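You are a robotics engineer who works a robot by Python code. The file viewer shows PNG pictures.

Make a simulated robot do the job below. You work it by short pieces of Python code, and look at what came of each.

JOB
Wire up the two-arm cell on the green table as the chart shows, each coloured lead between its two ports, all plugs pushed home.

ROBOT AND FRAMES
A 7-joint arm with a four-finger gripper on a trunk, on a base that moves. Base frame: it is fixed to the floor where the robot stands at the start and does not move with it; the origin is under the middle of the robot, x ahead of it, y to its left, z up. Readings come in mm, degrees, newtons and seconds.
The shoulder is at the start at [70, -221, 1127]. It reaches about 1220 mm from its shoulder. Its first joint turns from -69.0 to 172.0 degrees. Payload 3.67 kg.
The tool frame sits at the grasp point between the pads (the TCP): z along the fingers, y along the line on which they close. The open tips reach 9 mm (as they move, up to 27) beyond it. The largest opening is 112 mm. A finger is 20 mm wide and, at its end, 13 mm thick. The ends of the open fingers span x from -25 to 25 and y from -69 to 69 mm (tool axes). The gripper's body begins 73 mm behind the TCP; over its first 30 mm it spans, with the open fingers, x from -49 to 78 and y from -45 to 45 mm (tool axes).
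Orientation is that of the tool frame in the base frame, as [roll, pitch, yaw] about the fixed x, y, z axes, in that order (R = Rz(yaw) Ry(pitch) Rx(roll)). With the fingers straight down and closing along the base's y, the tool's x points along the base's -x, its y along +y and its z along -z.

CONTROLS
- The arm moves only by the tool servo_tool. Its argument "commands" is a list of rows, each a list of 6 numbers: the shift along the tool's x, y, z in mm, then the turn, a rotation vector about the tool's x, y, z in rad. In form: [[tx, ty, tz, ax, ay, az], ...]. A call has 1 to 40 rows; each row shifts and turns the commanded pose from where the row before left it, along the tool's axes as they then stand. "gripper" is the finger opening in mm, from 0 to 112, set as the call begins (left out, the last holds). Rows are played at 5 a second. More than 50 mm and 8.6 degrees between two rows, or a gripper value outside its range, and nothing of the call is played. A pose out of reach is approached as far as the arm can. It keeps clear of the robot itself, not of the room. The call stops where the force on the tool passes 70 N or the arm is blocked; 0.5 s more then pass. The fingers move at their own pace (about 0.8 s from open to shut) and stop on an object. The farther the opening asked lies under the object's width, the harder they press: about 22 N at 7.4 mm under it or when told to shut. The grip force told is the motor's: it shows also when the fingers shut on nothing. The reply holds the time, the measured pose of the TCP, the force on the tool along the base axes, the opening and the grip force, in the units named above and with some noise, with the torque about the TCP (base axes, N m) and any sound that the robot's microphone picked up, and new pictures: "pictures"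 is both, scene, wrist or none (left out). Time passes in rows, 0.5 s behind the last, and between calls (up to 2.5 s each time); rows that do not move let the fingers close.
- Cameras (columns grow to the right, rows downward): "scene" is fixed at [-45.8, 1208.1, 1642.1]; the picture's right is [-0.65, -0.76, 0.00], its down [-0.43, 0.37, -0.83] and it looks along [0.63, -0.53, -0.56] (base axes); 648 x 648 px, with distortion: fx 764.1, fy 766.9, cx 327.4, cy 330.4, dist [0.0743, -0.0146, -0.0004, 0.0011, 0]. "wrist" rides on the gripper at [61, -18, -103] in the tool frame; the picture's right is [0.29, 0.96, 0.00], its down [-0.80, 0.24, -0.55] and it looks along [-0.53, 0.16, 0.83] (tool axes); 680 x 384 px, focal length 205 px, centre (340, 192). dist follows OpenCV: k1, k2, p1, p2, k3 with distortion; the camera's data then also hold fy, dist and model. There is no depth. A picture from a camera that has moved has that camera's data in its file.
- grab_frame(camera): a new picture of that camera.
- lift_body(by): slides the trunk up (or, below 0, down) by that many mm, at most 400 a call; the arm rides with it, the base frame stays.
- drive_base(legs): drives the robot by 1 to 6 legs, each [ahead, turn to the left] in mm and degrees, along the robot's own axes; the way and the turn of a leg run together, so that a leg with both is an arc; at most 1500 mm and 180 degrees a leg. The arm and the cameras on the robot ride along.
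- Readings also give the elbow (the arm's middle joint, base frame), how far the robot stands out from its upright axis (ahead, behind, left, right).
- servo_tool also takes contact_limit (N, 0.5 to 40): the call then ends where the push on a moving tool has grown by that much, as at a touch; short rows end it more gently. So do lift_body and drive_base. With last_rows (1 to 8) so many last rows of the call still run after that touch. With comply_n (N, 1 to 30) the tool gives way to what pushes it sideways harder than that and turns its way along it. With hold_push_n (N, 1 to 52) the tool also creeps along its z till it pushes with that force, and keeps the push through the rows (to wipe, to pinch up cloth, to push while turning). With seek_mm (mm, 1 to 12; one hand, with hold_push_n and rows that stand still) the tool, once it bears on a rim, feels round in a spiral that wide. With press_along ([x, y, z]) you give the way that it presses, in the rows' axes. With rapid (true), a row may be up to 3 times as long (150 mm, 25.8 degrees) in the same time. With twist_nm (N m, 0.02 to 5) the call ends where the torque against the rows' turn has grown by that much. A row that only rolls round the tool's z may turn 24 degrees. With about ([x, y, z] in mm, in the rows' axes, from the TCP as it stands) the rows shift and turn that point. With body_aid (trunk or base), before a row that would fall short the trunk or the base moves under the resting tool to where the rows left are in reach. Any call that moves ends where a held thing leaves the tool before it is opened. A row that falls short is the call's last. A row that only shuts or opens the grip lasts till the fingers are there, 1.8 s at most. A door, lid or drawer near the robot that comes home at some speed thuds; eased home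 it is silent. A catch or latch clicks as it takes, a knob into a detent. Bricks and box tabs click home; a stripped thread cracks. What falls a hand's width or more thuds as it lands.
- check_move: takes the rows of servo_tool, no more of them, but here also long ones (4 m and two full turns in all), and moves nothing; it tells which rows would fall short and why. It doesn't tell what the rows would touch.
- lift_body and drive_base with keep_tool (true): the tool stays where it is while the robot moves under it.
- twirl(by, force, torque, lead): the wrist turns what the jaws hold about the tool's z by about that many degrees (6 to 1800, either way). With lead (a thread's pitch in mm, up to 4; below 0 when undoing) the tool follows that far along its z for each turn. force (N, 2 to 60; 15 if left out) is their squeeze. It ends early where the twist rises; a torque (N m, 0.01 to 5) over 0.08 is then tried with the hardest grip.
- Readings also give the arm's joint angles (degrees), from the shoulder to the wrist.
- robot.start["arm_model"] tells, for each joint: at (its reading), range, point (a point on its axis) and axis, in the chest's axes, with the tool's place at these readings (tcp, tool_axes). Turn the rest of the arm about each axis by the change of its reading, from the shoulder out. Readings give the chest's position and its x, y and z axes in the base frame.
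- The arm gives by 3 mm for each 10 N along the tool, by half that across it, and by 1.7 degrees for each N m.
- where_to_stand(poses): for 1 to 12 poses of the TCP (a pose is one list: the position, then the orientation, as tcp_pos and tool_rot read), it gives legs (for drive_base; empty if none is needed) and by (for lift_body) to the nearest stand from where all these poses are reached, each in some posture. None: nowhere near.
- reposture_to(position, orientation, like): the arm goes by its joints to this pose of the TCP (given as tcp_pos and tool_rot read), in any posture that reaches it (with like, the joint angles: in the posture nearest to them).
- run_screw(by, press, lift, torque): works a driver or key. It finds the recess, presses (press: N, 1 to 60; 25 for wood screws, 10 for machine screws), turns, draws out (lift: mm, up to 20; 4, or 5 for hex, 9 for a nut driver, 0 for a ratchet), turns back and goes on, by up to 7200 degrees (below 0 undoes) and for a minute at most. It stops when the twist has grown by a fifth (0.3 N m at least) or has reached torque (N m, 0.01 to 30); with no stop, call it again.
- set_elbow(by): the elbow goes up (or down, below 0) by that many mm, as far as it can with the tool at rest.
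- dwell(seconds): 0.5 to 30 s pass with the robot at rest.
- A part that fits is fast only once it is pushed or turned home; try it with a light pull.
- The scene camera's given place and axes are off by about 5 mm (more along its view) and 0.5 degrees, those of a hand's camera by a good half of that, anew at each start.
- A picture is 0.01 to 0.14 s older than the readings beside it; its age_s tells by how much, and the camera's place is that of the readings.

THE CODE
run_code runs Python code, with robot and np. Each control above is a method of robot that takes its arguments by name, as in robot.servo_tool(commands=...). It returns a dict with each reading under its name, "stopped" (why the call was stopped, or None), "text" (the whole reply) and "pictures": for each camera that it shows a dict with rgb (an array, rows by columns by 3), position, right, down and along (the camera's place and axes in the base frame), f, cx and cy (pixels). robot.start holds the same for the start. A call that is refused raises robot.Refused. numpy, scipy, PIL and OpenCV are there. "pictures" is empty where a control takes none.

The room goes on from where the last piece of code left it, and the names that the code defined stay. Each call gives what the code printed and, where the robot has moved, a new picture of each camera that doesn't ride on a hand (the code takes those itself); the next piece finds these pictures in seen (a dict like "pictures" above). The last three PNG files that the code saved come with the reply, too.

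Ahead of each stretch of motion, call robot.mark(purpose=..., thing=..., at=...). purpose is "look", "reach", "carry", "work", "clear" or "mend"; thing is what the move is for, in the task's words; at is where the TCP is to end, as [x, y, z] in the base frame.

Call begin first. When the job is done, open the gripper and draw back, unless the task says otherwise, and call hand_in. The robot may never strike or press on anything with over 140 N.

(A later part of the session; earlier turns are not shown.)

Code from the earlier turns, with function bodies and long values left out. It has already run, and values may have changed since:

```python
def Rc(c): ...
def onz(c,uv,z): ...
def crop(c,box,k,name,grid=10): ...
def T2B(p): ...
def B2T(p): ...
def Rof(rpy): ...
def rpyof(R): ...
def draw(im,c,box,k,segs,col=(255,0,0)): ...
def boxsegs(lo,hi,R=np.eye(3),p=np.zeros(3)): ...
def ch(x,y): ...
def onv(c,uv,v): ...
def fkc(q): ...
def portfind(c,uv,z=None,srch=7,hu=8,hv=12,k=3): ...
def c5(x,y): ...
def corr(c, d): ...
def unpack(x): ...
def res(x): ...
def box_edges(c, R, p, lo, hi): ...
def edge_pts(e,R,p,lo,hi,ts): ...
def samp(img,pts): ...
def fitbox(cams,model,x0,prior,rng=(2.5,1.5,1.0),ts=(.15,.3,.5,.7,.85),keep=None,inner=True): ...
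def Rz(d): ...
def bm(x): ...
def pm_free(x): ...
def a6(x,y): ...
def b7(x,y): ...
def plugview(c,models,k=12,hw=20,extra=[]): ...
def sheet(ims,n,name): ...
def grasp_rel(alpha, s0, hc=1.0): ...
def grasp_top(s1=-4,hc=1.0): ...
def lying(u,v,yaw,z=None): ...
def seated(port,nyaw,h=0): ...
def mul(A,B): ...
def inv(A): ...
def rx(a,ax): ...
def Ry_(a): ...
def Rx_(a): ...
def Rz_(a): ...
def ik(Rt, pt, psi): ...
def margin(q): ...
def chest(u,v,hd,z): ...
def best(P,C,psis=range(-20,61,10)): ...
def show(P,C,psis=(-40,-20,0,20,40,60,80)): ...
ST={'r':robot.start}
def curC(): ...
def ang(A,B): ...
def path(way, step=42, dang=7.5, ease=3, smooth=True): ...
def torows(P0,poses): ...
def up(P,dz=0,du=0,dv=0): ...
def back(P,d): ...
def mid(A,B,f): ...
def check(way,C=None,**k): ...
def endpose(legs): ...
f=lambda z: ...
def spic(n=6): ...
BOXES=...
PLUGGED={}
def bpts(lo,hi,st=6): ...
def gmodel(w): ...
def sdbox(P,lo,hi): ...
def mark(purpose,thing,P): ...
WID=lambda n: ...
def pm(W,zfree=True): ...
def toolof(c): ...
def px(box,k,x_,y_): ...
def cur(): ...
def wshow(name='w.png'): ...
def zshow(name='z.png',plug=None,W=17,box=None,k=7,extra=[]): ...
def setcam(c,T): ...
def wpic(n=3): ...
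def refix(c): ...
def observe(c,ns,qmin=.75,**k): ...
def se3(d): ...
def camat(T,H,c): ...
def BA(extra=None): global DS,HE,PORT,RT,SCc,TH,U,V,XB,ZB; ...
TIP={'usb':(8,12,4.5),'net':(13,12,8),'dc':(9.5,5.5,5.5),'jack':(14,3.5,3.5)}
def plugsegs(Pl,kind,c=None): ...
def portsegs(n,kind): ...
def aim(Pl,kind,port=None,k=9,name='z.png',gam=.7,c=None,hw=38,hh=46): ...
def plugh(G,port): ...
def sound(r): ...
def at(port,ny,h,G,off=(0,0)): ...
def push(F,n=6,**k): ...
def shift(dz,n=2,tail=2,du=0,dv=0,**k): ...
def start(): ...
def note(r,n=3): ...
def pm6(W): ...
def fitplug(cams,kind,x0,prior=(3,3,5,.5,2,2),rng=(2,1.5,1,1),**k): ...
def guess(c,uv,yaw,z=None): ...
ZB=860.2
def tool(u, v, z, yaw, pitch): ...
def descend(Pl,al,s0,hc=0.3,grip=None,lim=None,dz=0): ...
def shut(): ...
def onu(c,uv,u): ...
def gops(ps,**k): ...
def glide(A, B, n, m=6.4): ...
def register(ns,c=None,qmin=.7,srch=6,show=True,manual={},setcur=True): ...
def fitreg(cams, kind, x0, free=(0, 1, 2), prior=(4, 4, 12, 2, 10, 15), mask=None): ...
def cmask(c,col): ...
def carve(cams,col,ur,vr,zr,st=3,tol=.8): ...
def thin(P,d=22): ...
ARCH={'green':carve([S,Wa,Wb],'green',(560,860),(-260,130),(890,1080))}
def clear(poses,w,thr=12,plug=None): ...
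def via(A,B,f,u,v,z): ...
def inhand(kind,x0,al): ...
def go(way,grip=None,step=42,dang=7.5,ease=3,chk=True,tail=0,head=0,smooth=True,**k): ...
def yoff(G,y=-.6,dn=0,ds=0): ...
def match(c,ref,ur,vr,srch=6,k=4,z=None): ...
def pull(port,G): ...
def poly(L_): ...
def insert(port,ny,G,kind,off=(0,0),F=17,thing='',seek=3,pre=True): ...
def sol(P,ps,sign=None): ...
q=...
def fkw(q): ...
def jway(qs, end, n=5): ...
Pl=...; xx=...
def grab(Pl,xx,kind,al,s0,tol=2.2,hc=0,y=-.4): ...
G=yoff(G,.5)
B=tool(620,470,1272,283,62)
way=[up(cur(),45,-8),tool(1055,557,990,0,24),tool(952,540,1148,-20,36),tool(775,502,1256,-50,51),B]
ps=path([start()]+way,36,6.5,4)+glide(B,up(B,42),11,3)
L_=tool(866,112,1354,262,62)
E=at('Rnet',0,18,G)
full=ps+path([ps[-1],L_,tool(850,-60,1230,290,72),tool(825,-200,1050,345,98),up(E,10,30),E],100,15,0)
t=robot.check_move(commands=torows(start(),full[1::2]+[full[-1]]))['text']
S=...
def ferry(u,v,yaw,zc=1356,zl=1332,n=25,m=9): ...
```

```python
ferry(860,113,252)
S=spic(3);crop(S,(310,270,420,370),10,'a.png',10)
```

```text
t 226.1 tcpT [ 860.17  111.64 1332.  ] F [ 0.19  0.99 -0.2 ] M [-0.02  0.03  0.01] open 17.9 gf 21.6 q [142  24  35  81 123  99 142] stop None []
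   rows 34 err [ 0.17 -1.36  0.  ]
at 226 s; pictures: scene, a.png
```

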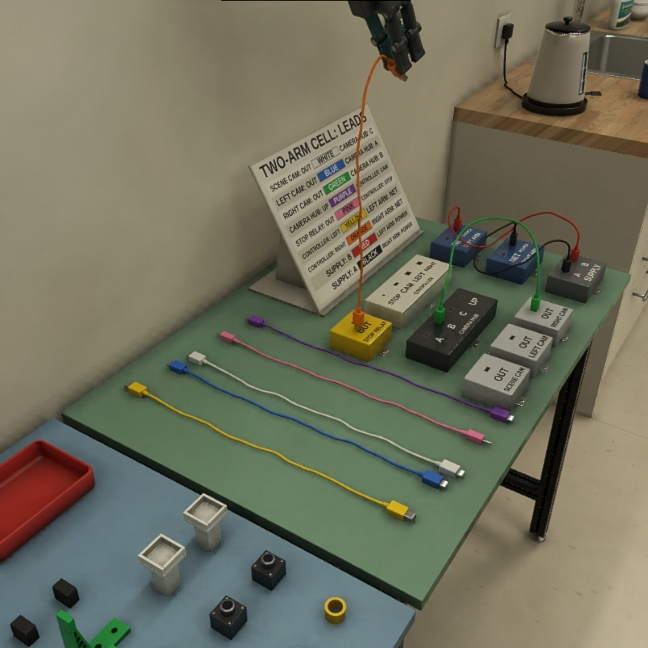

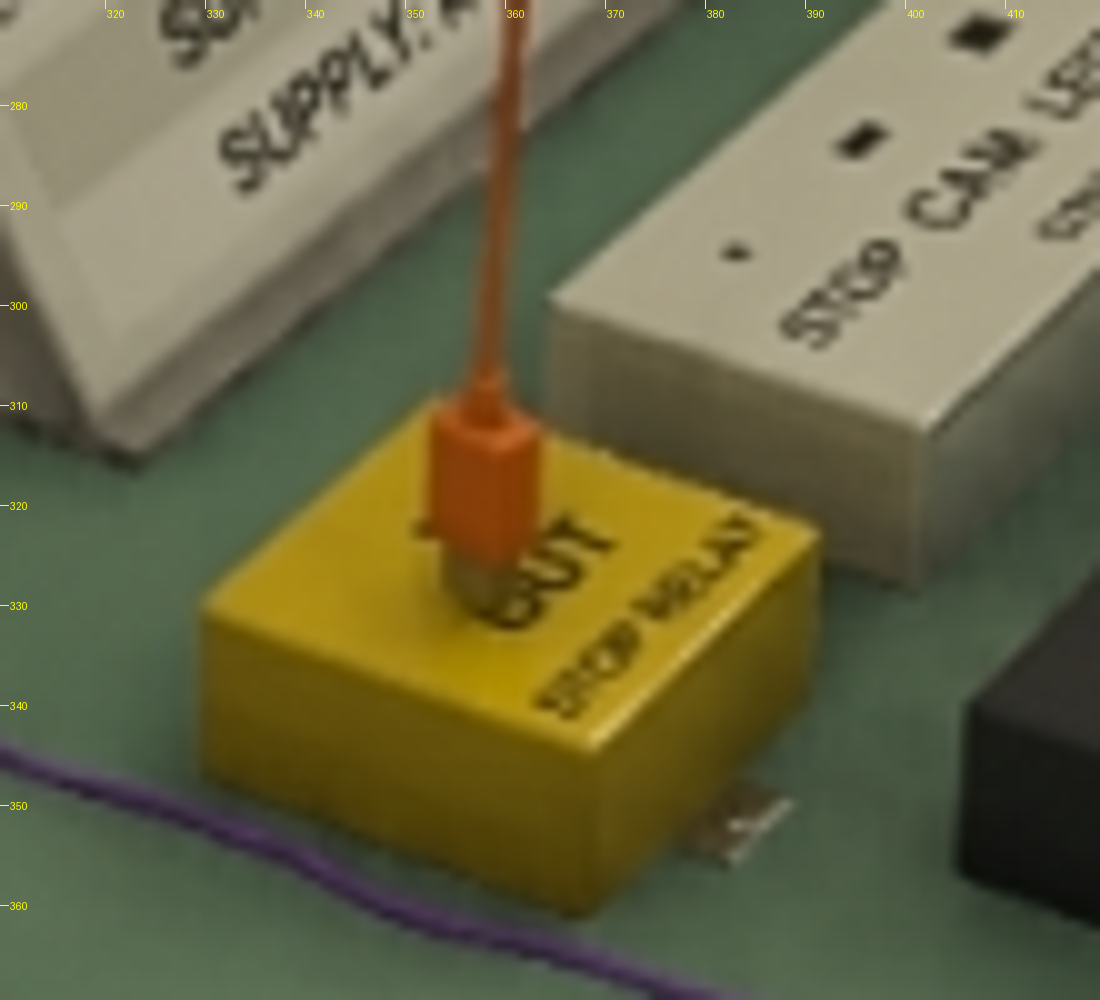

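```python
E=up(at('Rnet',0,18,G),0,28)
way=[tool(862,50,1296,254,64),tool(850,-70,1215,262,74),tool(836,-165,1085,302,92),tool(822,-212,985,350,106),E]
ps=path([start()]+way,26,6,4);print(len(ps),B2T(E[1]),clear(ps,18,15,G));print(clear(path([E,at('Rnet',0,15,G),at('Rnet',0,1,G)],5),28,15,G))
go(way,step=26,dang=6,ease=4,tail=3)
wshow();S=spic();crop(S,(330,190,560,350),6,'s.png');register(['supA','supB','rcam','UP','C','Rnet'],srch=5)
```

```text
30 [ 816.86 -221.6   909.98] {('finger', 'arch red'): 4.9}
{('finger', 'plug Rpow'): 14.1, ('finger', 'Rarm'): 5.9, ('link', 'plug Rpow'): 10.5, ('finger', 'arch black'): 1.0, ('link', 'arch black'): 0.9, ('plug', 'arch black'): 11.6, ('finger', 'arch red'): 1.3}
t 232.7 tcpT [ 816.37 -221.7   908.7 ] F [-0.35  0.21 -0.6 ] M [ 0.   -0.02  0.01] open 17.9 gf 21.2 q [114  59  36  76 116  79  10] stop None ['mean force: [0.05, 0.14, -0.31]']
   rows 33 err [-0.49 -0.1  -1.28] [ 0.02  0.2  -0.23] chest [-51.5, 345.3, 1246.8]
   supA [-2.78 -3.46] 0.72 
   supB [-5.18  4.18] 0.29 dropped
   rcam [4.74 0.28] 0.44 dropped
   UP [ 1.47 -1.62] 0.65 dropped
   C [ 1.62 -4.21] 0.36 dropped
   Rnet [-4.84  2.3 ] 0.33 dropped
   correction [ 1.46  3.07 -0.35  0.02 -0.04 -0.06] res [-0.  -0.1]
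at 233 s; pictures: scene, w.png, s.png, reg.png
```

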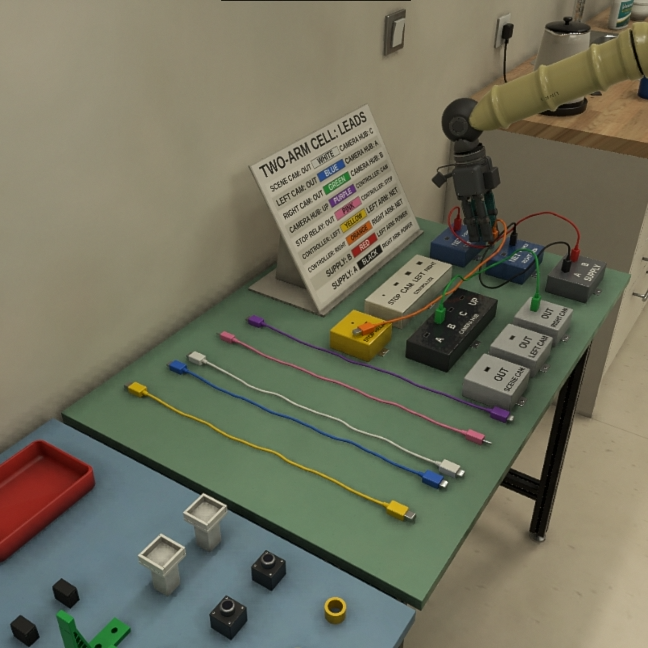

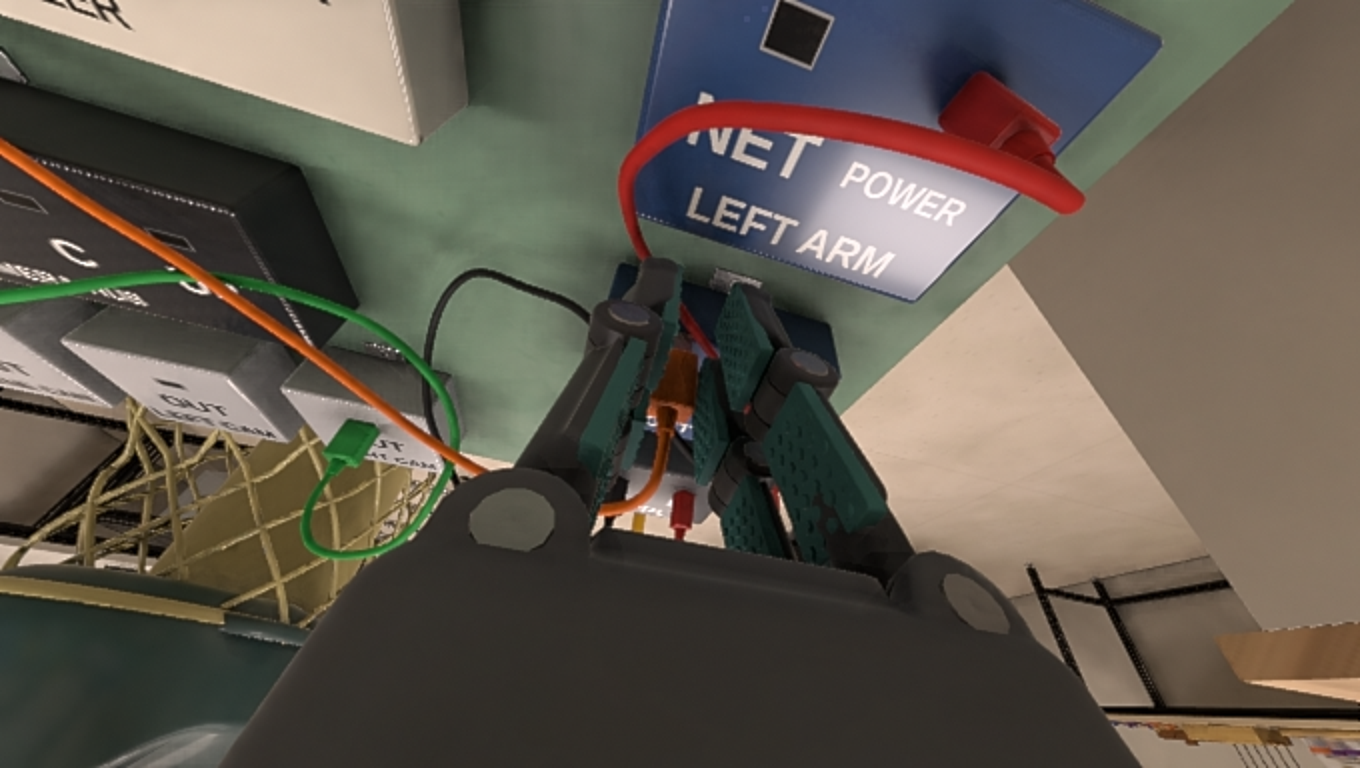

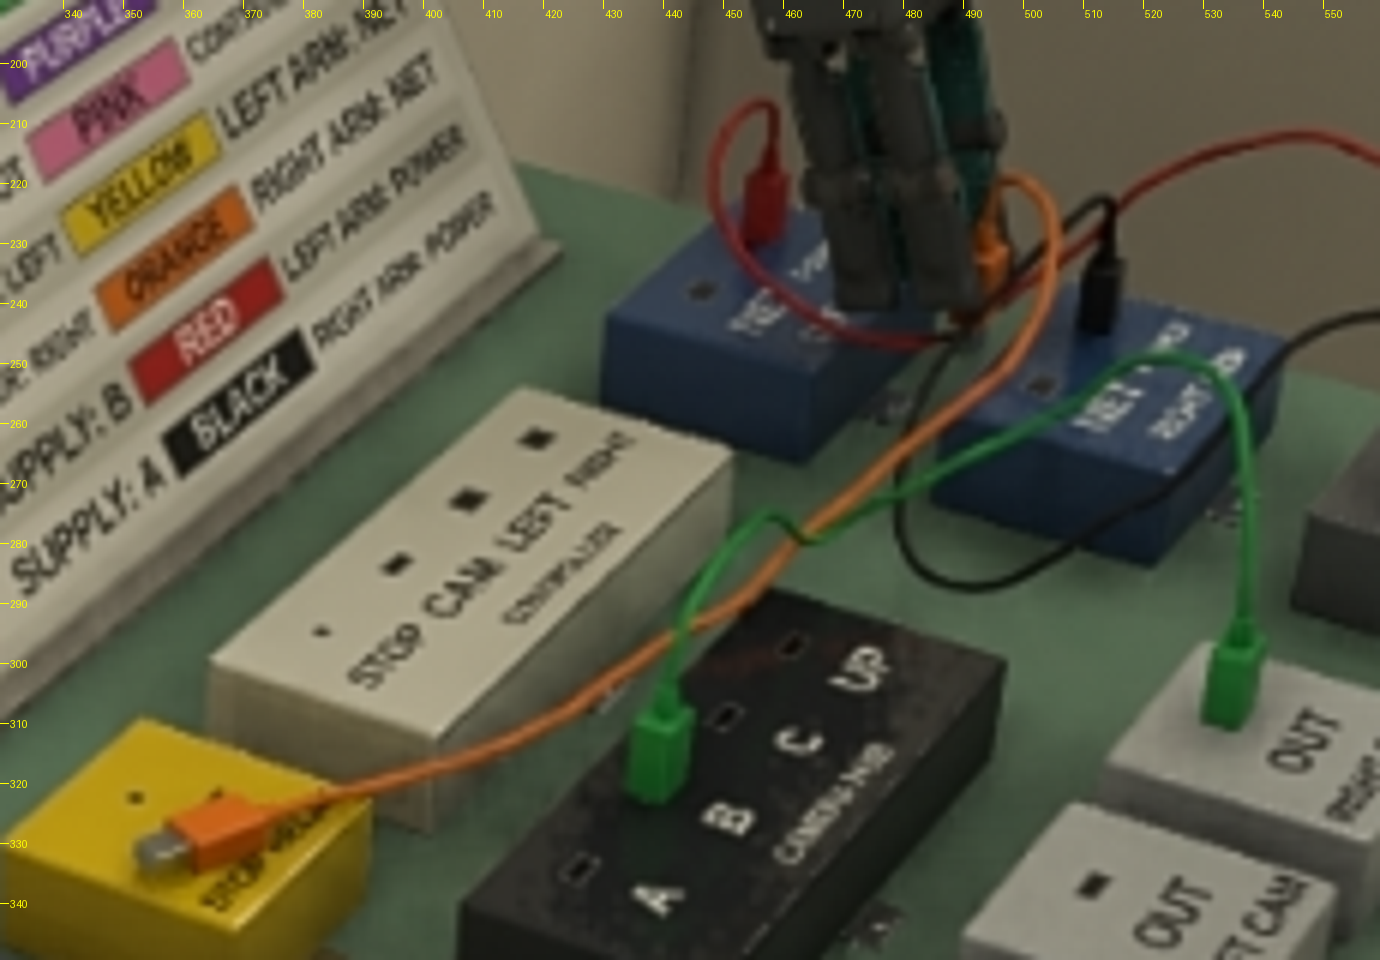

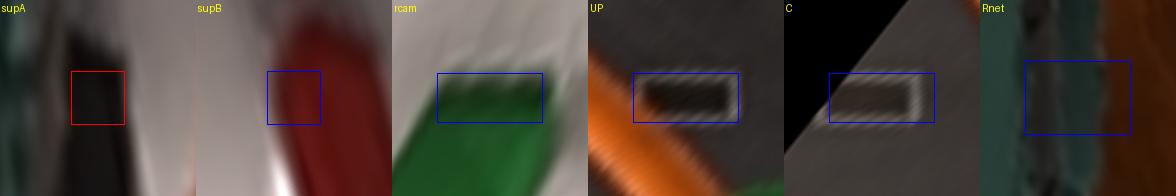

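```python
ST['W']=wpic()
print(ST['cmd'])
print(cur())
from PIL import Image
Image.fromarray(ST['W']['rgb']).resize((1360,768),Image.LANCZOS).save('w.png')
```

```text
None
(array([[ 0.91,  0.29, -0.29],
       [ 0.28, -0.96, -0.09],
       [-0.31, -0.  , -0.95]]), array([845.7,  20.1, 908.7]))
at 233 s; pictures: w.png
```

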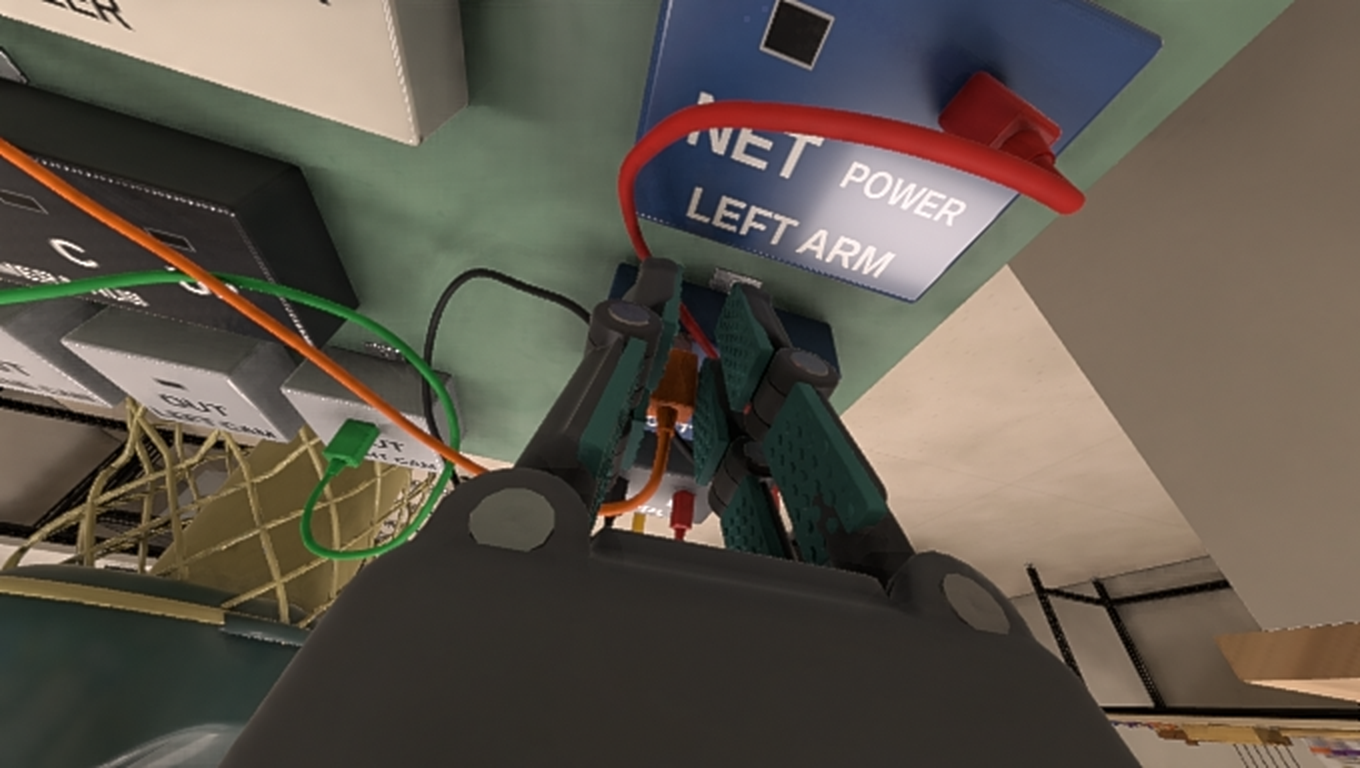

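```python
c=register(['Lnet','lcam'],srch=5)
print(G, BOXES, PLUGGED, ARCH.keys())
```

```text
   Lnet [ 0.58 -0.43] 0.7 dropped
   lcam [ 3.03 -1.93] 0.98 
   correction [-1.1   0.43  0.33  0.04  0.05  0.04] res [-0.   0.1]
(array([[ 0.31,  0.  ,  0.95],
       [ 0.  , -1.  ,  0.  ],
       [ 0.95,  0.  , -0.31]]), array([-31.78,   0.1 ,  26.86])) {'relay': (832.4, 914.5, 134.4, 217.5), 'scene': (573, 655.5, 128.5, 211.5), 'lcam': (573, 655.5, 17.5, 100), 'rcam': (573, 655.5, -92, -9.5), 'hub': (702.8, 784.7, -47, 168.5), 'sup': (573, 655.3, -301, -186), 'Rarm': (702.8, 784.7, -301, -186), 'Larm': (832.5, 914.5, -301, -186), 'ctl': (832.4, 914.7, -122, 93)} {'B': 'green', 'rcam': 'green', 'Rpow': 'black', 'supA': 'black', 'Lpow': 'red', 'supB': 'red'} dict_keys(['green', 'black', 'red'])
at 233 s; pictures: reg.png
```

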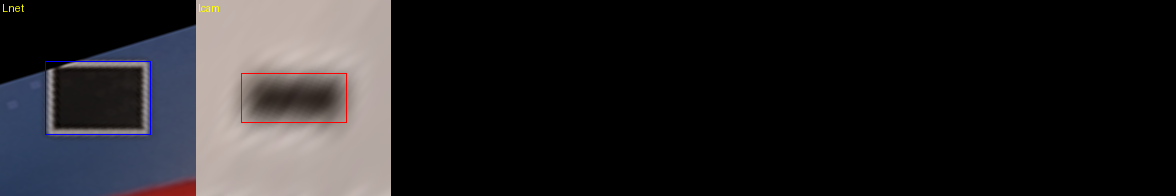

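```python
ST['W']=wpic()
c=register(['Lnet','lcam'],srch=5,qmin=.6)
print(B2T(cur()[1]), B2T(mul(cur(),inv(G))[1]))
```

```text
Lnet [ 0.58 -0.43] 0.7 
   lcam [ 3.04 -1.92] 0.98 
   correction [-0.5   0.3   0.38  0.05  0.07  0.09] res [ 0.  -0.  -0.   0.1]
[ 815.87 -221.4   909.08] [ 789.1  -221.55  877.23]
at 233 s; pictures: reg.png
```

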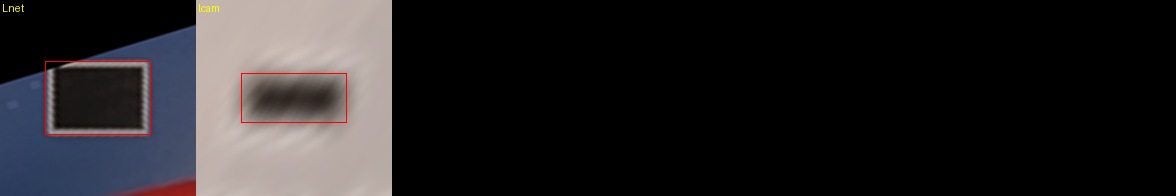

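```python
P=at('Rnet',0,15,G)
mark('carry','orange lead plug to RIGHT ARM NET',at('Rnet',0,1,G))
r=go([P],step=12,tail=2)
print(r['text'])
aim(mul(cur(),inv(G)),'net','Rnet',k=7)
wshow()
```

```text
t 234.6 tcpT [ 789.45 -221.    905.8 ] F [-0.36 -0.52  0.3 ] M [ 0.01 -0.04 -0.02] open 17.9 gf 21.4 q [116  61  34  80 114  79  12] stop None ['mean force: [-0.09, 0.01, -0.46]']
   rows 7 err [ 0.6   0.6  -1.18] [-0.09 -0.2   0.34] chest [-51.5, 345.3, 1246.8]
clock: 234.6
tcp_pos: [819.7, 13.1, 905.8]
tool_rot: [179.8, 18.2, 16.2]
force: [-0.2, -0.6, 0.3]
mean force: [-0.09, 0.01, -0.46]
moment: [0.02, -0.04, -0.02]
opening: 17.9
gripper_force: 21.4
joint angles: [116.1, 61.2, 34.5, 80.4, 113.9, 79.2, 12.4]
elbow: [499.1, -150.8, 1335.9]
joints allow a turn about the tool's z of: [180.0, -180.0]
trunk travel left (down, up): [-693.0, 147.0]
robot x, y, heading: [-49.3, 345.4, 22.2]
stands out: [808.0, 280.0, 300.0, 756.0]
chest position: [-51.5, 345.3, 1246.8]
chest axes: [[0.9267, 0.3757, -0.0004], [-0.3757, 0.9267, 0.0009], [0.0007, -0.0007, 1.0]]
at 235 s; pictures: scene, z.png, w.png
```

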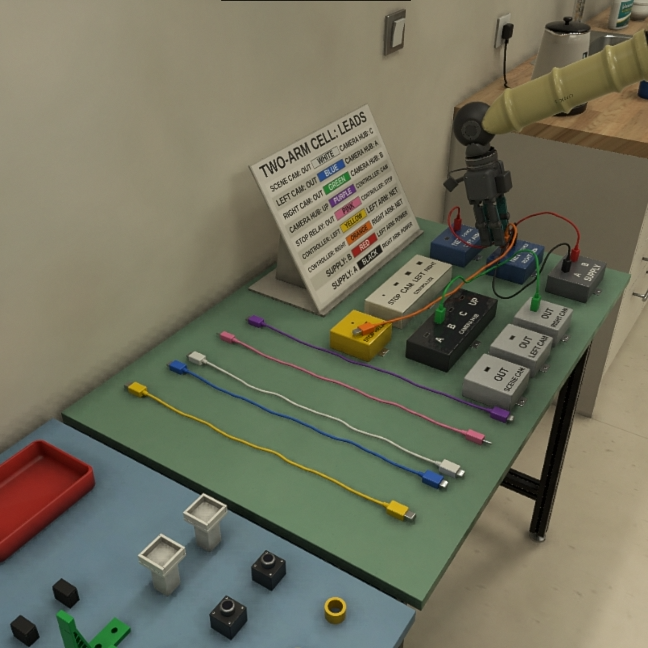

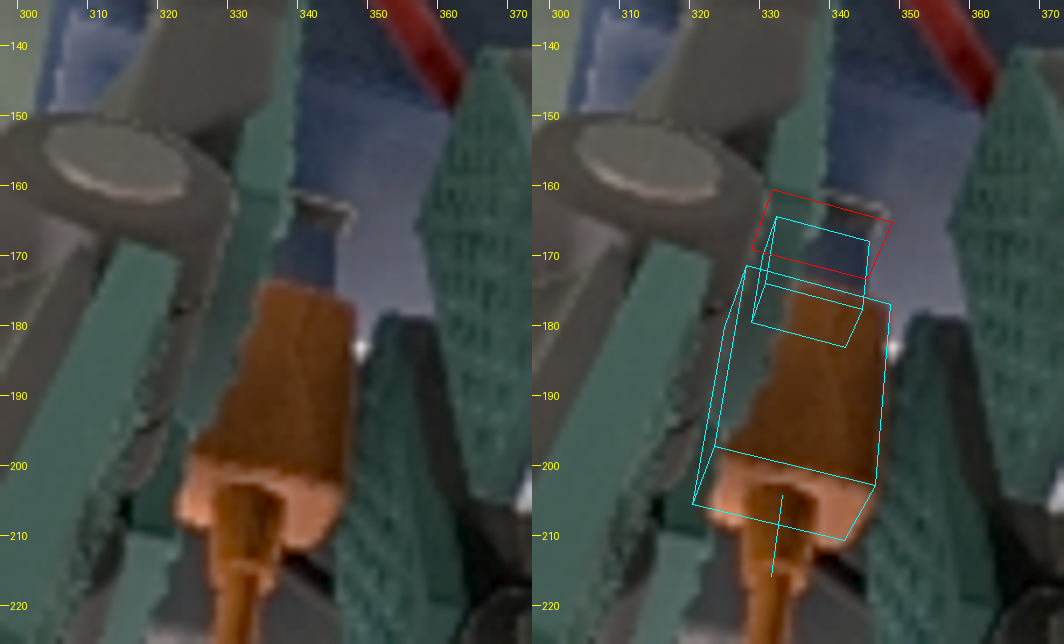

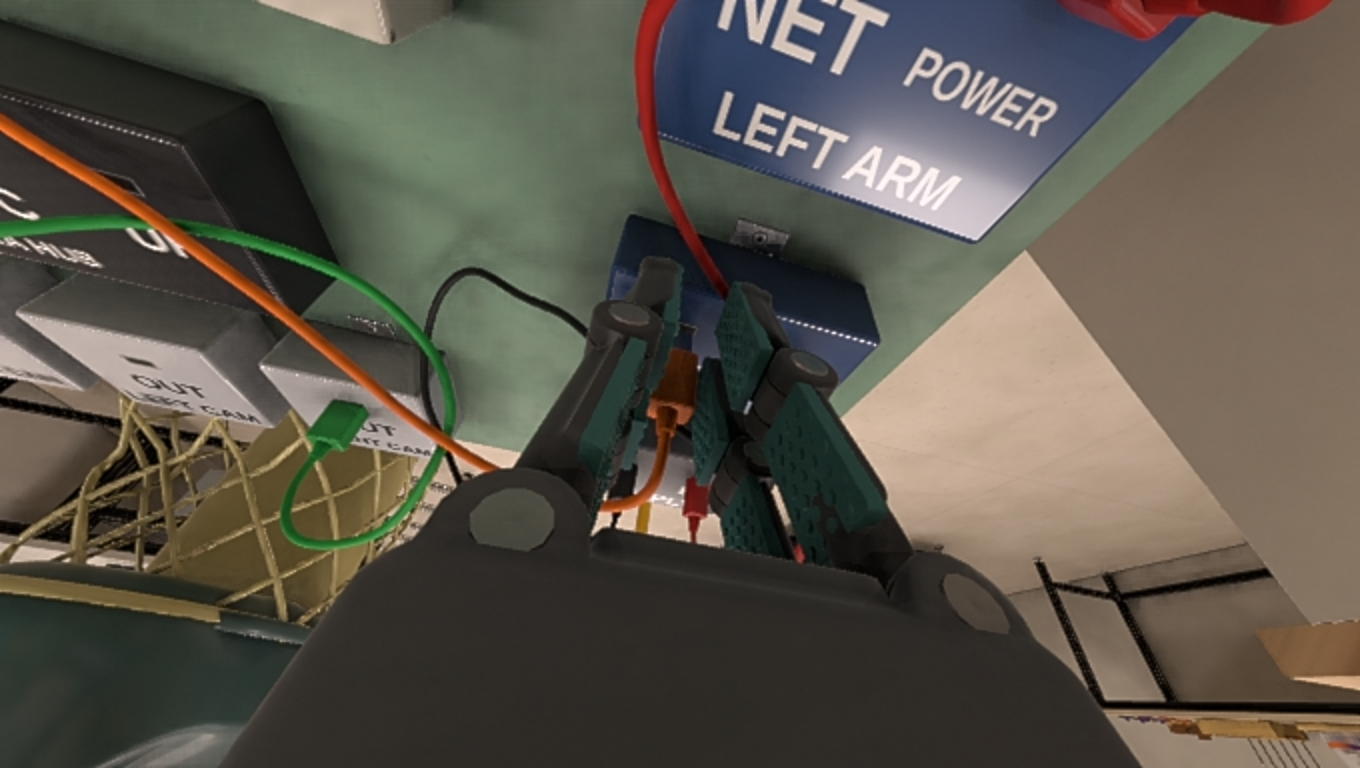

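```python
ok=insert('Rnet',0,G,'net',thing='orange lead plug into RIGHT ARM NET',pre=False)
print(ST['r']['text'])
aim(mul(cur(),inv(G)),'net','Rnet',k=7)
wshow()
```

```text
t 239.3 tcpT [ 790.47 -220.05  889.  ] F [-0.83  1.08  2.8 ] M [ 0.01 -0.02 -0.03] open 17.9 gf 21.1 q [113  59  35  77 116  81  10] stop stopped in row 3: it sank and bears again, or is held from two sides; the commanded pose is now the measured one ['mean force: [-0.46, -0.89, 6.03]', 'the tool went since the first touch: [1.6, 0.6, -7.4]', 'heard: snap', 'stopped in row 3: it sank and bears again, or is held from two sides; the commanded pose is now the measured one']
   plug face rel. port [-0.43  1.04 -1.13]
t 240.1 tcpT [ 790.31 -220.21  889.1 ] F [-1.39  2.71 -3.8 ] M [ 0.1  -0.15 -0.08] open 17.9 gf 21.5 q [113  59  35  77 116  81  10] stop None ['mean force: [-2.3, 2.76, -4.53]']
   plug face rel. port [-0.48  1.05 -1.13]
HOME
clock: 240.1
tcp_pos: [820.3, 14.1, 889.1]
tool_rot: [179.9, 21.6, 17.1]
force: [-2.1, 2.2, -3.8]
mean force: [-2.3, 2.76, -4.53]
moment: [0.14, -0.11, -0.08]
opening: 17.9
gripper_force: 21.5
joint angles: [112.9, 59.0, 34.7, 77.3, 116.0, 80.6, 10.0]
elbow: [514.7, -132.8, 1328.5]
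joints allow a turn about the tool's z of: [180.0, -180.0]
trunk travel left (down, up): [-694.0, 146.0]
robot x, y, heading: [-49.3, 345.4, 22.2]
stands out: [821.0, 280.0, 300.0, 747.0]
chest position: [-51.6, 345.0, 1245.4]
chest axes: [[0.9266, 0.376, -0.0005], [-0.376, 0.9266, 0.001], [0.0008, -0.0007, 1.0]]
at 240 s; pictures: scene, z.png, w.png
```

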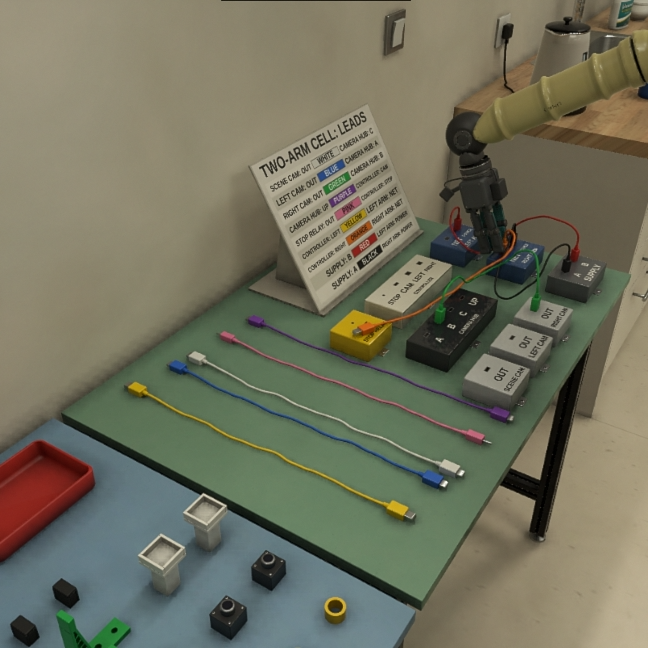

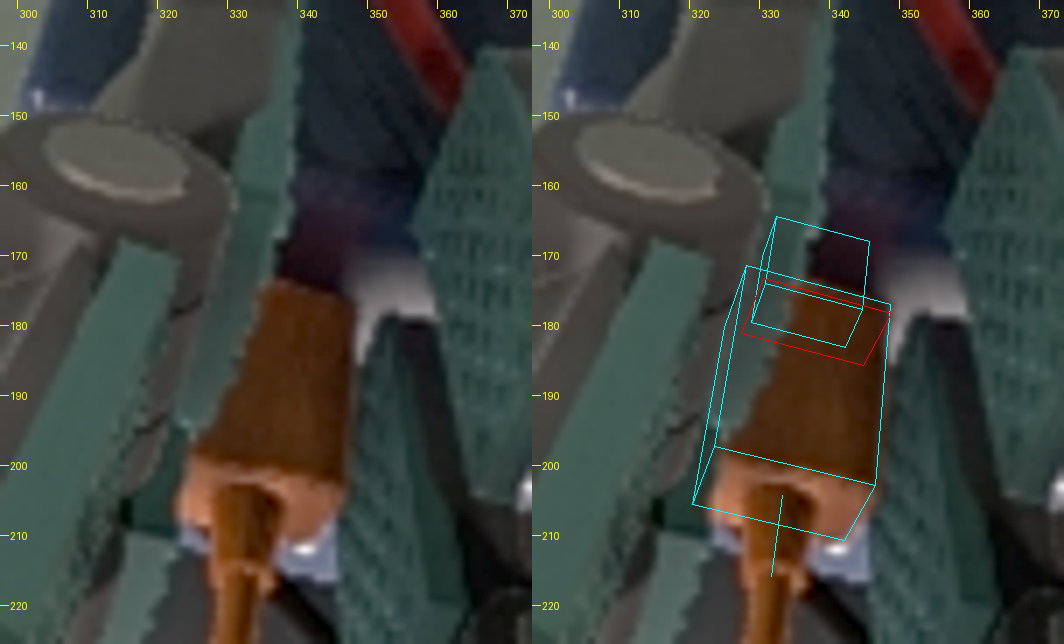

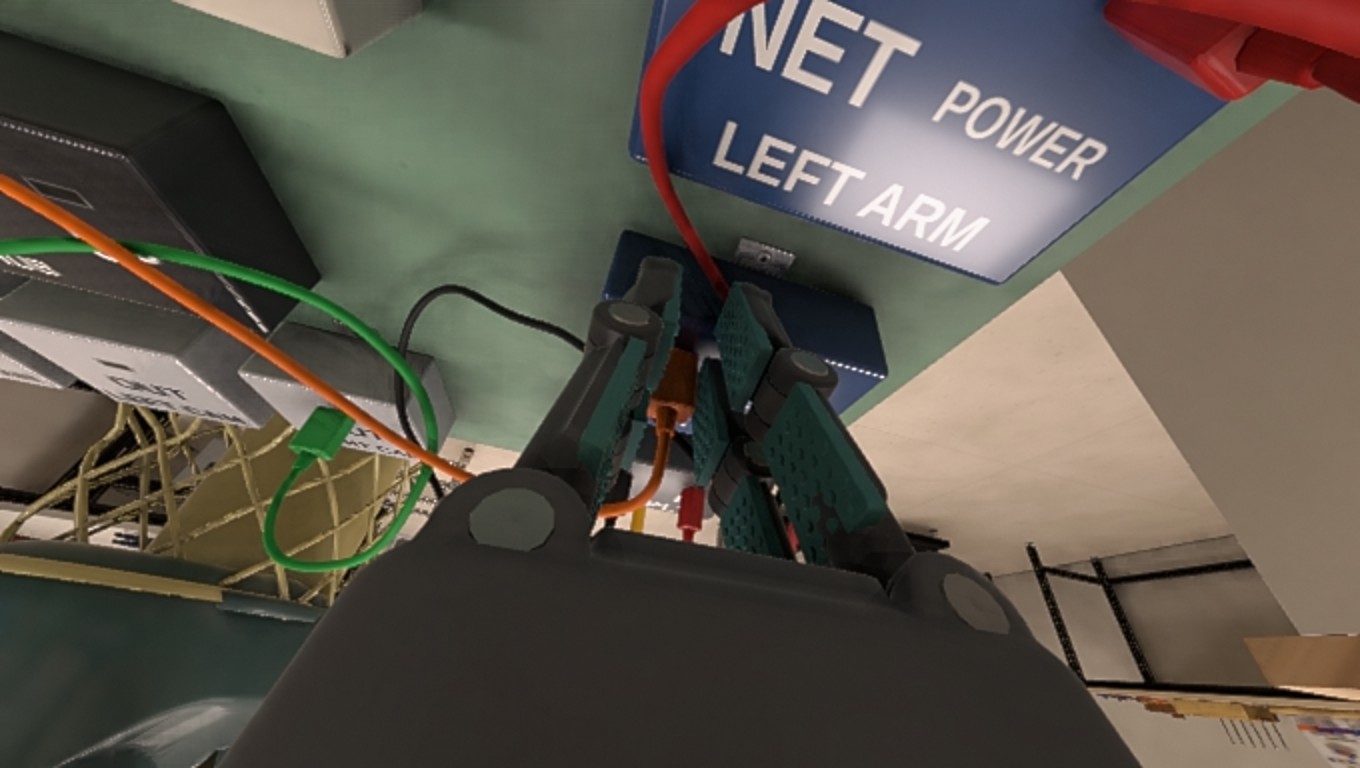

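```python
PLUGGED['Rnet']='orange'
S=spic(8)
crop(S,(320,200,560,380),5,'z.png')
Pl,xx=fitreg([S],'net',[870,175,62,ZB])
print(xx)
aim(Pl,'net',c=S,name='z1.png',k=12,hw=22,hh=20)
```

```text
   fit [862.78 192.7   64.08 860.2    0.     0.  ] 0.49
[862.78 192.7   64.08 860.2    0.     0.  ]
at 240 s; pictures: z.png, z1.png
```

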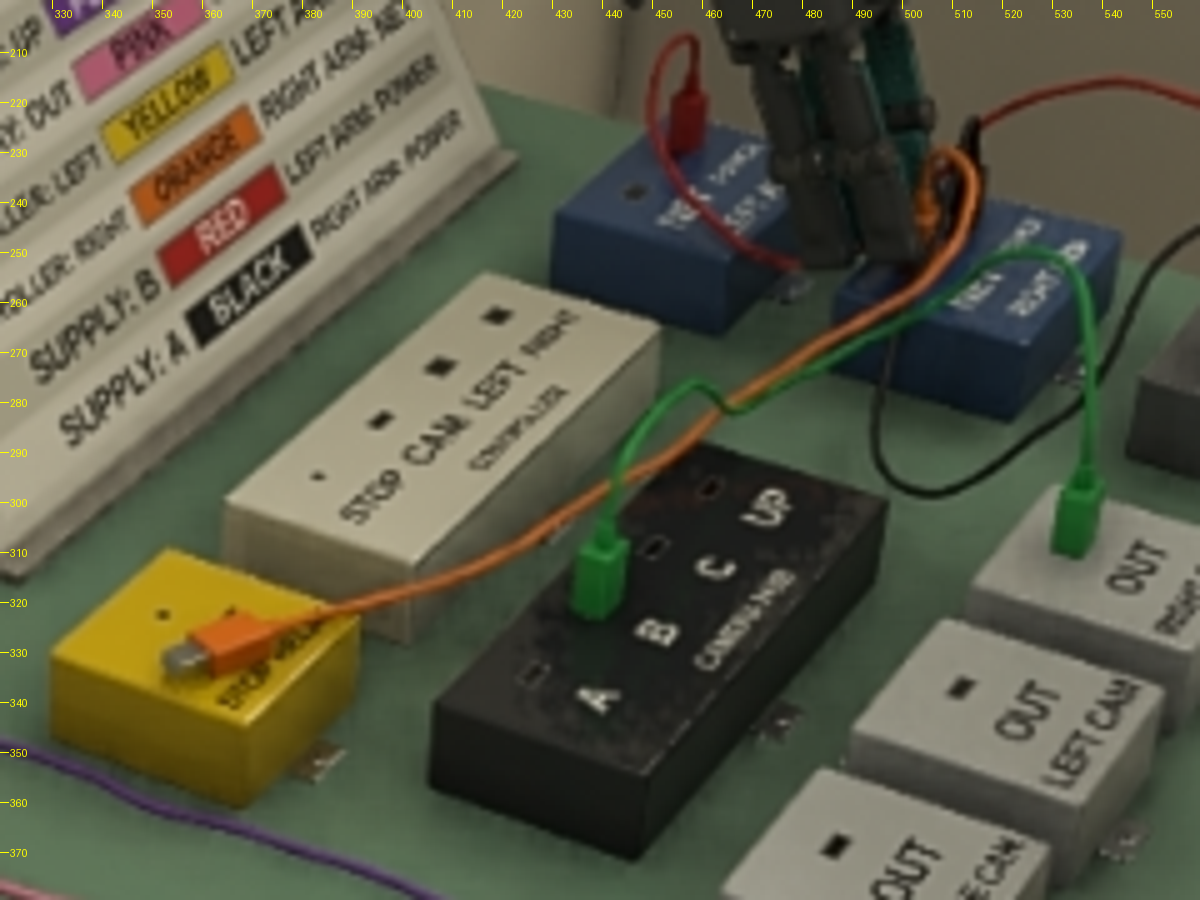

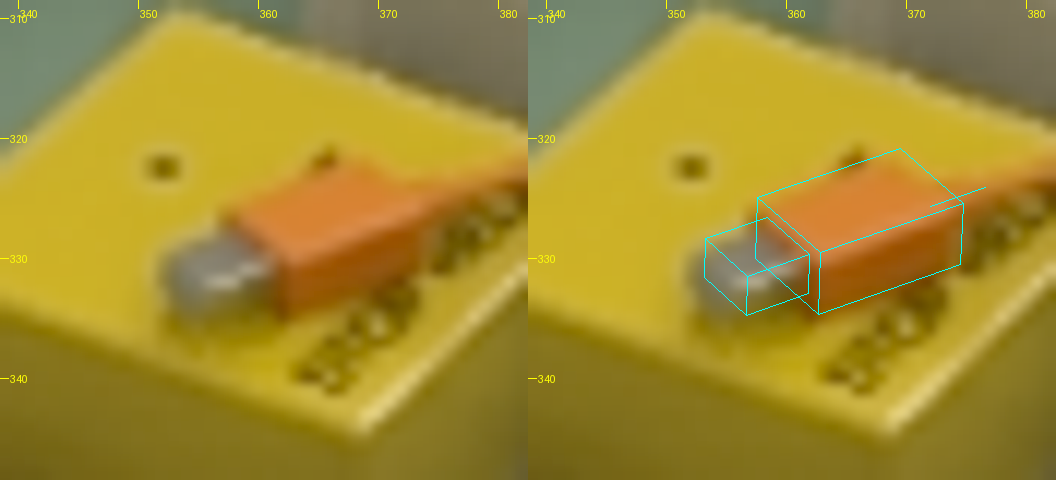

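```python
xo=[863.5,195.5,64,ZB]
for yw in (64,70,76,80):
    Pl=lying(863.5,195.5,yw,ZB);P=mul(Pl,grasp_rel(72,-13.5,0))
    print(yw,B2T(P[1]),clear([P],28,thr=20))
Pl=lying(863.5,195.5,72,ZB);P=mul(Pl,grasp_rel(72,-13.5,0));G0=grasp_rel(72,-13.5,0)
for nm,Q in (('pick',P),('right+',at('right',0,15,G0)),('right-',at('right',180,15,G0))):
    print(nm,clear([Q],18,thr=20))
    for ps in (-60,-40,-20,0,20,40,60,80):
        print('  ',ps,[None if (q:=sol(Q,ps,s)) is None else q.round(0).astype(int).tolist() for s in (1,-1)])
print([j['range'] for j in robot.start['arm_model']['joints']] if 'joints' in robot.start['arm_model'] else robot.start['arm_model'])
```

```text
64 [849.84 167.49 892.23] {('finger', 'relay'): 0.0, ('link', 'relay'): 10.1, ('body', 'hub'): 11.1, ('body', 'ctl'): 11.1, ('body', 'plug B'): -3.3, ('body', 'arch green'): 0.7, ('wrist', 'arch green'): 1.3}
70 [852.84 166.21 892.23] {('finger', 'relay'): 0.0, ('link', 'relay'): 10.1, ('body', 'hub'): 14.7, ('body', 'ctl'): 11.1, ('body', 'plug B'): 6.2, ('body', 'arch green'): 9.4, ('wrist', 'arch green'): 1.0}
76 [855.96 165.26 892.23] {('finger', 'relay'): 0.0, ('link', 'relay'): 10.1, ('body', 'ctl'): 11.1, ('wrist', 'arch green'): 2.4}
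80 [858.09 164.81 892.23] {('finger', 'relay'): 0.0, ('link', 'relay'): 10.1, ('body', 'ctl'): 11.1, ('wrist', 'arch green'): 1.0}
pick {('finger', 'relay'): 0.0, ('link', 'relay'): 10.1, ('body', 'hub'): 17.4, ('body', 'ctl'): 11.1, ('body', 'plug B'): 11.1, ('body', 'arch green'): 13.8, ('wrist', 'arch green'): 2.3}
   -60 [[93, -18, -52, 95, -50, 115, -148], [93, -18, -52, 95, 130, -115, 32]]
   -40 [[103, -8, -36, 95, -66, 102, -156], [103, -8, -36, 95, 114, -102, 24]]
   -20 [[110, 5, -21, 95, -79, 87, -161], [110, 5, -21, 95, 101, -87, 19]]
   0 [[114, 18, -8, 95, -92, 72, -162], [114, 18, -8, 95, 88, -72, 18]]
   20 [[114, 33, 6, 95, -106, 57, -159], [114, 33, 6, 95, 74, -57, 21]]
   40 [[109, 46, 23, 95, -125, 43, -151], [109, 46, 23, 95, 55, -43, 29]]
   60 [[96, 58, 48, 95, -153, 33, -132], [96, 58, 48, 95, 27, -33, 48]]
   80 [[69, 64, 86, 95, 169, 30, -103], [69, 64, 86, 95, -11, -30, 77]]
right+ {('finger', 'ctl'): 18.3}
   -60 [[98, -6, -59, 64, -124, 80, -42], [98, -6, -59, 64, 56, -80, 138]]
   -40 [[105, 0, -41, 64, -143, 72, -35], [105, 0, -41, 64, 37, -72, 145]]
   -20 [[111, 9, -25, 64, -163, 67, -24], [111, 9, -25, 64, 17, -67, 156]]
   0 [[114, 19, -8, 64, 175, 66, -12], [114, 19, -8, 64, -5, -66, 168]]
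   20 [[114, 29, 9, 64, 154, 69, 0], [114, 29, 9, 64, -26, -69, 180]]
   40 [[110, 39, 29, 64, 134, 75, 9], [110, 39, 29, 64, -46, -75, -171]]
   60 [[101, 46, 52, 64, 116, 84, 15], [101, 46, 52, 64, -64, -84, -165]]
   80 [[87, 51, 80, 64, 99, 95, 19], [87, 51, 80, 64, -81, -95, -161]]
right- {('finger', 'ctl'): 13.0, ('body', 'arch green'): 9.9, ('cam', 'arch green'): 2.5}
   -60 [[104, -16, -57, 99, -80, 56, 98], [104, -16, -57, 99, 100, -56, -82]]
   -40 [[116, -6, -41, 99, -91, 40, 97], [116, -6, -41, 99, 89, -40, -83]]
   -20 [[124, 6, -28, 99, -108, 24, 101], [124, 6, -28, 99, 72, -24, -79]]
   0 [[129, 19, -15, 99, -151, 12, 134], [129, 19, -15, 99, 29, -12, -46]]
   20 [[132, 34, -2, 99, 129, 16, -157], [132, 34, -2, 99, -51, -16, 23]]
   40 [[130, 48, 12, 99, 101, 30, -140], [130, 48, 12, 99, -79, -30, 40]]
   60 [[120, 62, 34, 99, 87, 46, -138], [120, 62, 34, 99, -93, -46, 42]]
   80 [[90, 70, 75, 99, 76, 61, -141], [90, 70, 75, 99, -104, -61, 39]]
{'at': [147.79, 0.32, 11.74, 102.74, -9.05, -46.0, 16.12], 'range': [[-66.0, 170.0], [-23.0, 147.0], [-147.0, 147.0], [2.0, 144.0], [-164.0, 164.0], [-115.0, 115.0], [-172.0, 172.0]], 'point': [[69.8, -135.9, 0.1], [69.8, -221.2, 0.1], [152.9, -222.1, 132.2], [377.2, -216.6, 421.1], [509.1, -184.5, 340.4], [734.7, -119.4, 113.7], [734.7, -119.4, 58.7]], 'axis': [[0.0, -1.0, 0.0002], [0.8462, -0.0001, -0.5329], [0.5329, -0.0055, 0.8462], [-0.1692, 0.9791, 0.1129], [0.6912, 0.1995, -0.6946], [0.2776, -0.9607, 0.0003], [0.0003, -0.0002, -1.0]], 'slides': [False, False, False, False, False, False, False], 'tcp': [734.7, -119.5, -107.8], 'tool_axes': [[-1.0, 0.0, -0.0003], [0.0, 1.0, -0.0002], [0.0003, -0.0002, -1.0]]}
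at 240 s; pictures: none, as the robot has not moved
```

```python
Pl=lying(863.5,195.5,75,ZB);Pp=mul(Pl,grasp_rel(72,-13.5,0))
q0=np.array(ST['r']['joint angles'])
for ps in range(30,60,5): print(ps,sol(cur(),ps,1).round(0))
for h1 in (70,120):
  for h2 in (50,100):
    for ps in (20,40,55):
        qa=sol(up(cur(),h1,10),45,1);qb=sol(up(Pp,h2),ps,-1)
        W_=[fkw(qa+(qb-qa)*t) for t in np.linspace(0,1,21)]
        T=np.array([B2T(w[1]) for w in W_])
        print(h1,h2,ps,qb.round(0),'maxu',T[T[:,0].argmax()].round(0),'minz',T[:,2].min().round(0),clear(W_,28,thr=30))
```

```text
30 [122.  45.   8.  78. 137.  68.   1.]
35 [121.  48.  13.  78. 133.  70.   3.]
40 [120.  51.  18.  78. 128.  73.   5.]
45 [118.  54.  23.  78. 124.  75.   7.]
50 [116.  57.  29.  78. 119.  78.   9.]
55 [113.  59.  36.  78. 115.  81.  10.]
70 50 20 [119.  32.   4.  96.  70. -58.  25.] maxu [989. -44. 904.] minz 900.0 {('finger', 'plug Lpow'): 21.9, ('finger', 'Larm'): 12.6, ('finger', 'chart'): -6.0, ('finger', 'ctl'): 26.3, ('link', 'chart'): 23.5, ('finger', 'relay'): 27.7, ('body', 'arch green'): 27.0, ('wrist', 'arch green'): 1.2, ('finger', 'arch black'): 14.5, ('finger', 'arch red'): 0.8, ('link', 'arch red'): 2.1}
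70 50 40 [115.  46.  21.  96.  51. -45.  35.] maxu [988. -59. 906.] minz 900.0 {('finger', 'plug Lpow'): 14.6, ('finger', 'Larm'): 8.6, ('link', 'plug Lpow'): 28.0, ('finger', 'chart'): -4.0, ('link', 'chart'): 26.3, ('body', 'arch green'): 25.3, ('wrist', 'arch green'): 0.8, ('finger', 'arch black'): 13.7, ('finger', 'arch red'): 0.4, ('link', 'arch red'): 1.2}
70 50 55 [107.  55.  38.  96.  31. -37.  49.] maxu [992. -59. 903.] minz 893.0 {('finger', 'plug Rnet'): 30.0, ('finger', 'plug Lpow'): 11.0, ('finger', 'Larm'): 1.1, ('link', 'plug Lpow'): 22.1, ('finger', 'chart'): -6.0, ('link', 'ctl'): 29.1, ('finger', 'lip'): 26.5, ('link', 'chart'): 22.8, ('body', 'arch green'): 26.3, ('wrist', 'arch green'): 0.5, ('finger', 'arch black'): 13.6, ('finger', 'arch red'): 0.5, ('link', 'arch red'): 1.0}
70 100 20 [125.  31.   2.  99.  69. -58.  28.] maxu [992. -41. 937.] minz 920.0 {('finger', 'plug Lpow'): 23.4, ('finger', 'Larm'): 27.6, ('finger', 'chart'): 6.9, ('wrist', 'arch green'): 28.2, ('finger', 'arch black'): 15.5, ('finger', 'arch red'): 0.6, ('link', 'arch red'): 15.0}
70 100 40 [121.  46.  18.  99.  50. -44.  38.] maxu [991. -57. 940.] minz 920.0 {('finger', 'plug Lpow'): 15.1, ('finger', 'Larm'): 24.4, ('finger', 'chart'): 10.3, ('wrist', 'arch green'): 28.3, ('finger', 'arch black'): 14.6, ('finger', 'arch red'): 0.7, ('link', 'arch red'): 13.2}
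70 100 55 [114.  56.  34.  99.  30. -37.  52.] maxu [995. -60. 939.] minz 914.0 {('finger', 'plug Lpow'): 9.8, ('finger', 'Larm'): 17.1, ('finger', 'chart'): 6.4, ('wrist', 'arch green'): 28.3, ('finger', 'arch black'): 14.2, ('finger', 'arch red'): 0.6, ('link', 'arch red'): 7.2}
120 50 20 [119.  32.   4.  96.  70. -58.  25.] maxu [993. -52. 925.] minz 924.0 {('finger', 'chart'): 0.9, ('body', 'arch green'): 25.9, ('wrist', 'arch green'): 1.9, ('finger', 'arch red'): 6.0}
120 50 40 [115.  46.  21.  96.  51. -45.  35.] maxu [992. -64. 925.] minz 925.0 {('finger', 'plug Lpow'): 27.5, ('finger', 'chart'): 2.3, ('body', 'arch green'): 24.6, ('wrist', 'arch green'): 1.7, ('finger', 'arch red'): 1.5}
120 50 55 [107.  55.  38.  96.  31. -37.  49.] maxu [997. -62. 922.] minz 920.0 {('finger', 'plug Lpow'): 21.1, ('finger', 'chart'): -2.6, ('link', 'chart'): 28.6, ('body', 'arch green'): 26.1, ('wrist', 'arch green'): 1.2, ('finger', 'arch red'): 1.0, ('link', 'arch red'): 25.6}
120 100 20 [125.  31.   2.  99.  69. -58.  28.] maxu [995. -48. 958.] minz 953.0 {('finger', 'chart'): 16.2, ('wrist', 'arch green'): 28.2, ('finger', 'arch red'): 18.3}
120 100 40 [121.  46.  18.  99.  50. -44.  38.] maxu [994. -63. 959.] minz 952.0 {('finger', 'chart'): 18.7, ('wrist', 'arch green'): 28.3, ('finger', 'arch red'): 14.2}
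120 100 55 [114.  56.  34.  99.  30. -37.  52.] maxu [999. -63. 957.] minz 945.0 {('finger', 'chart'): 14.1, ('wrist', 'arch green'): 28.3, ('finger', 'arch red'): 7.3}
at 240 s; pictures: none, as the robot has not moved
```

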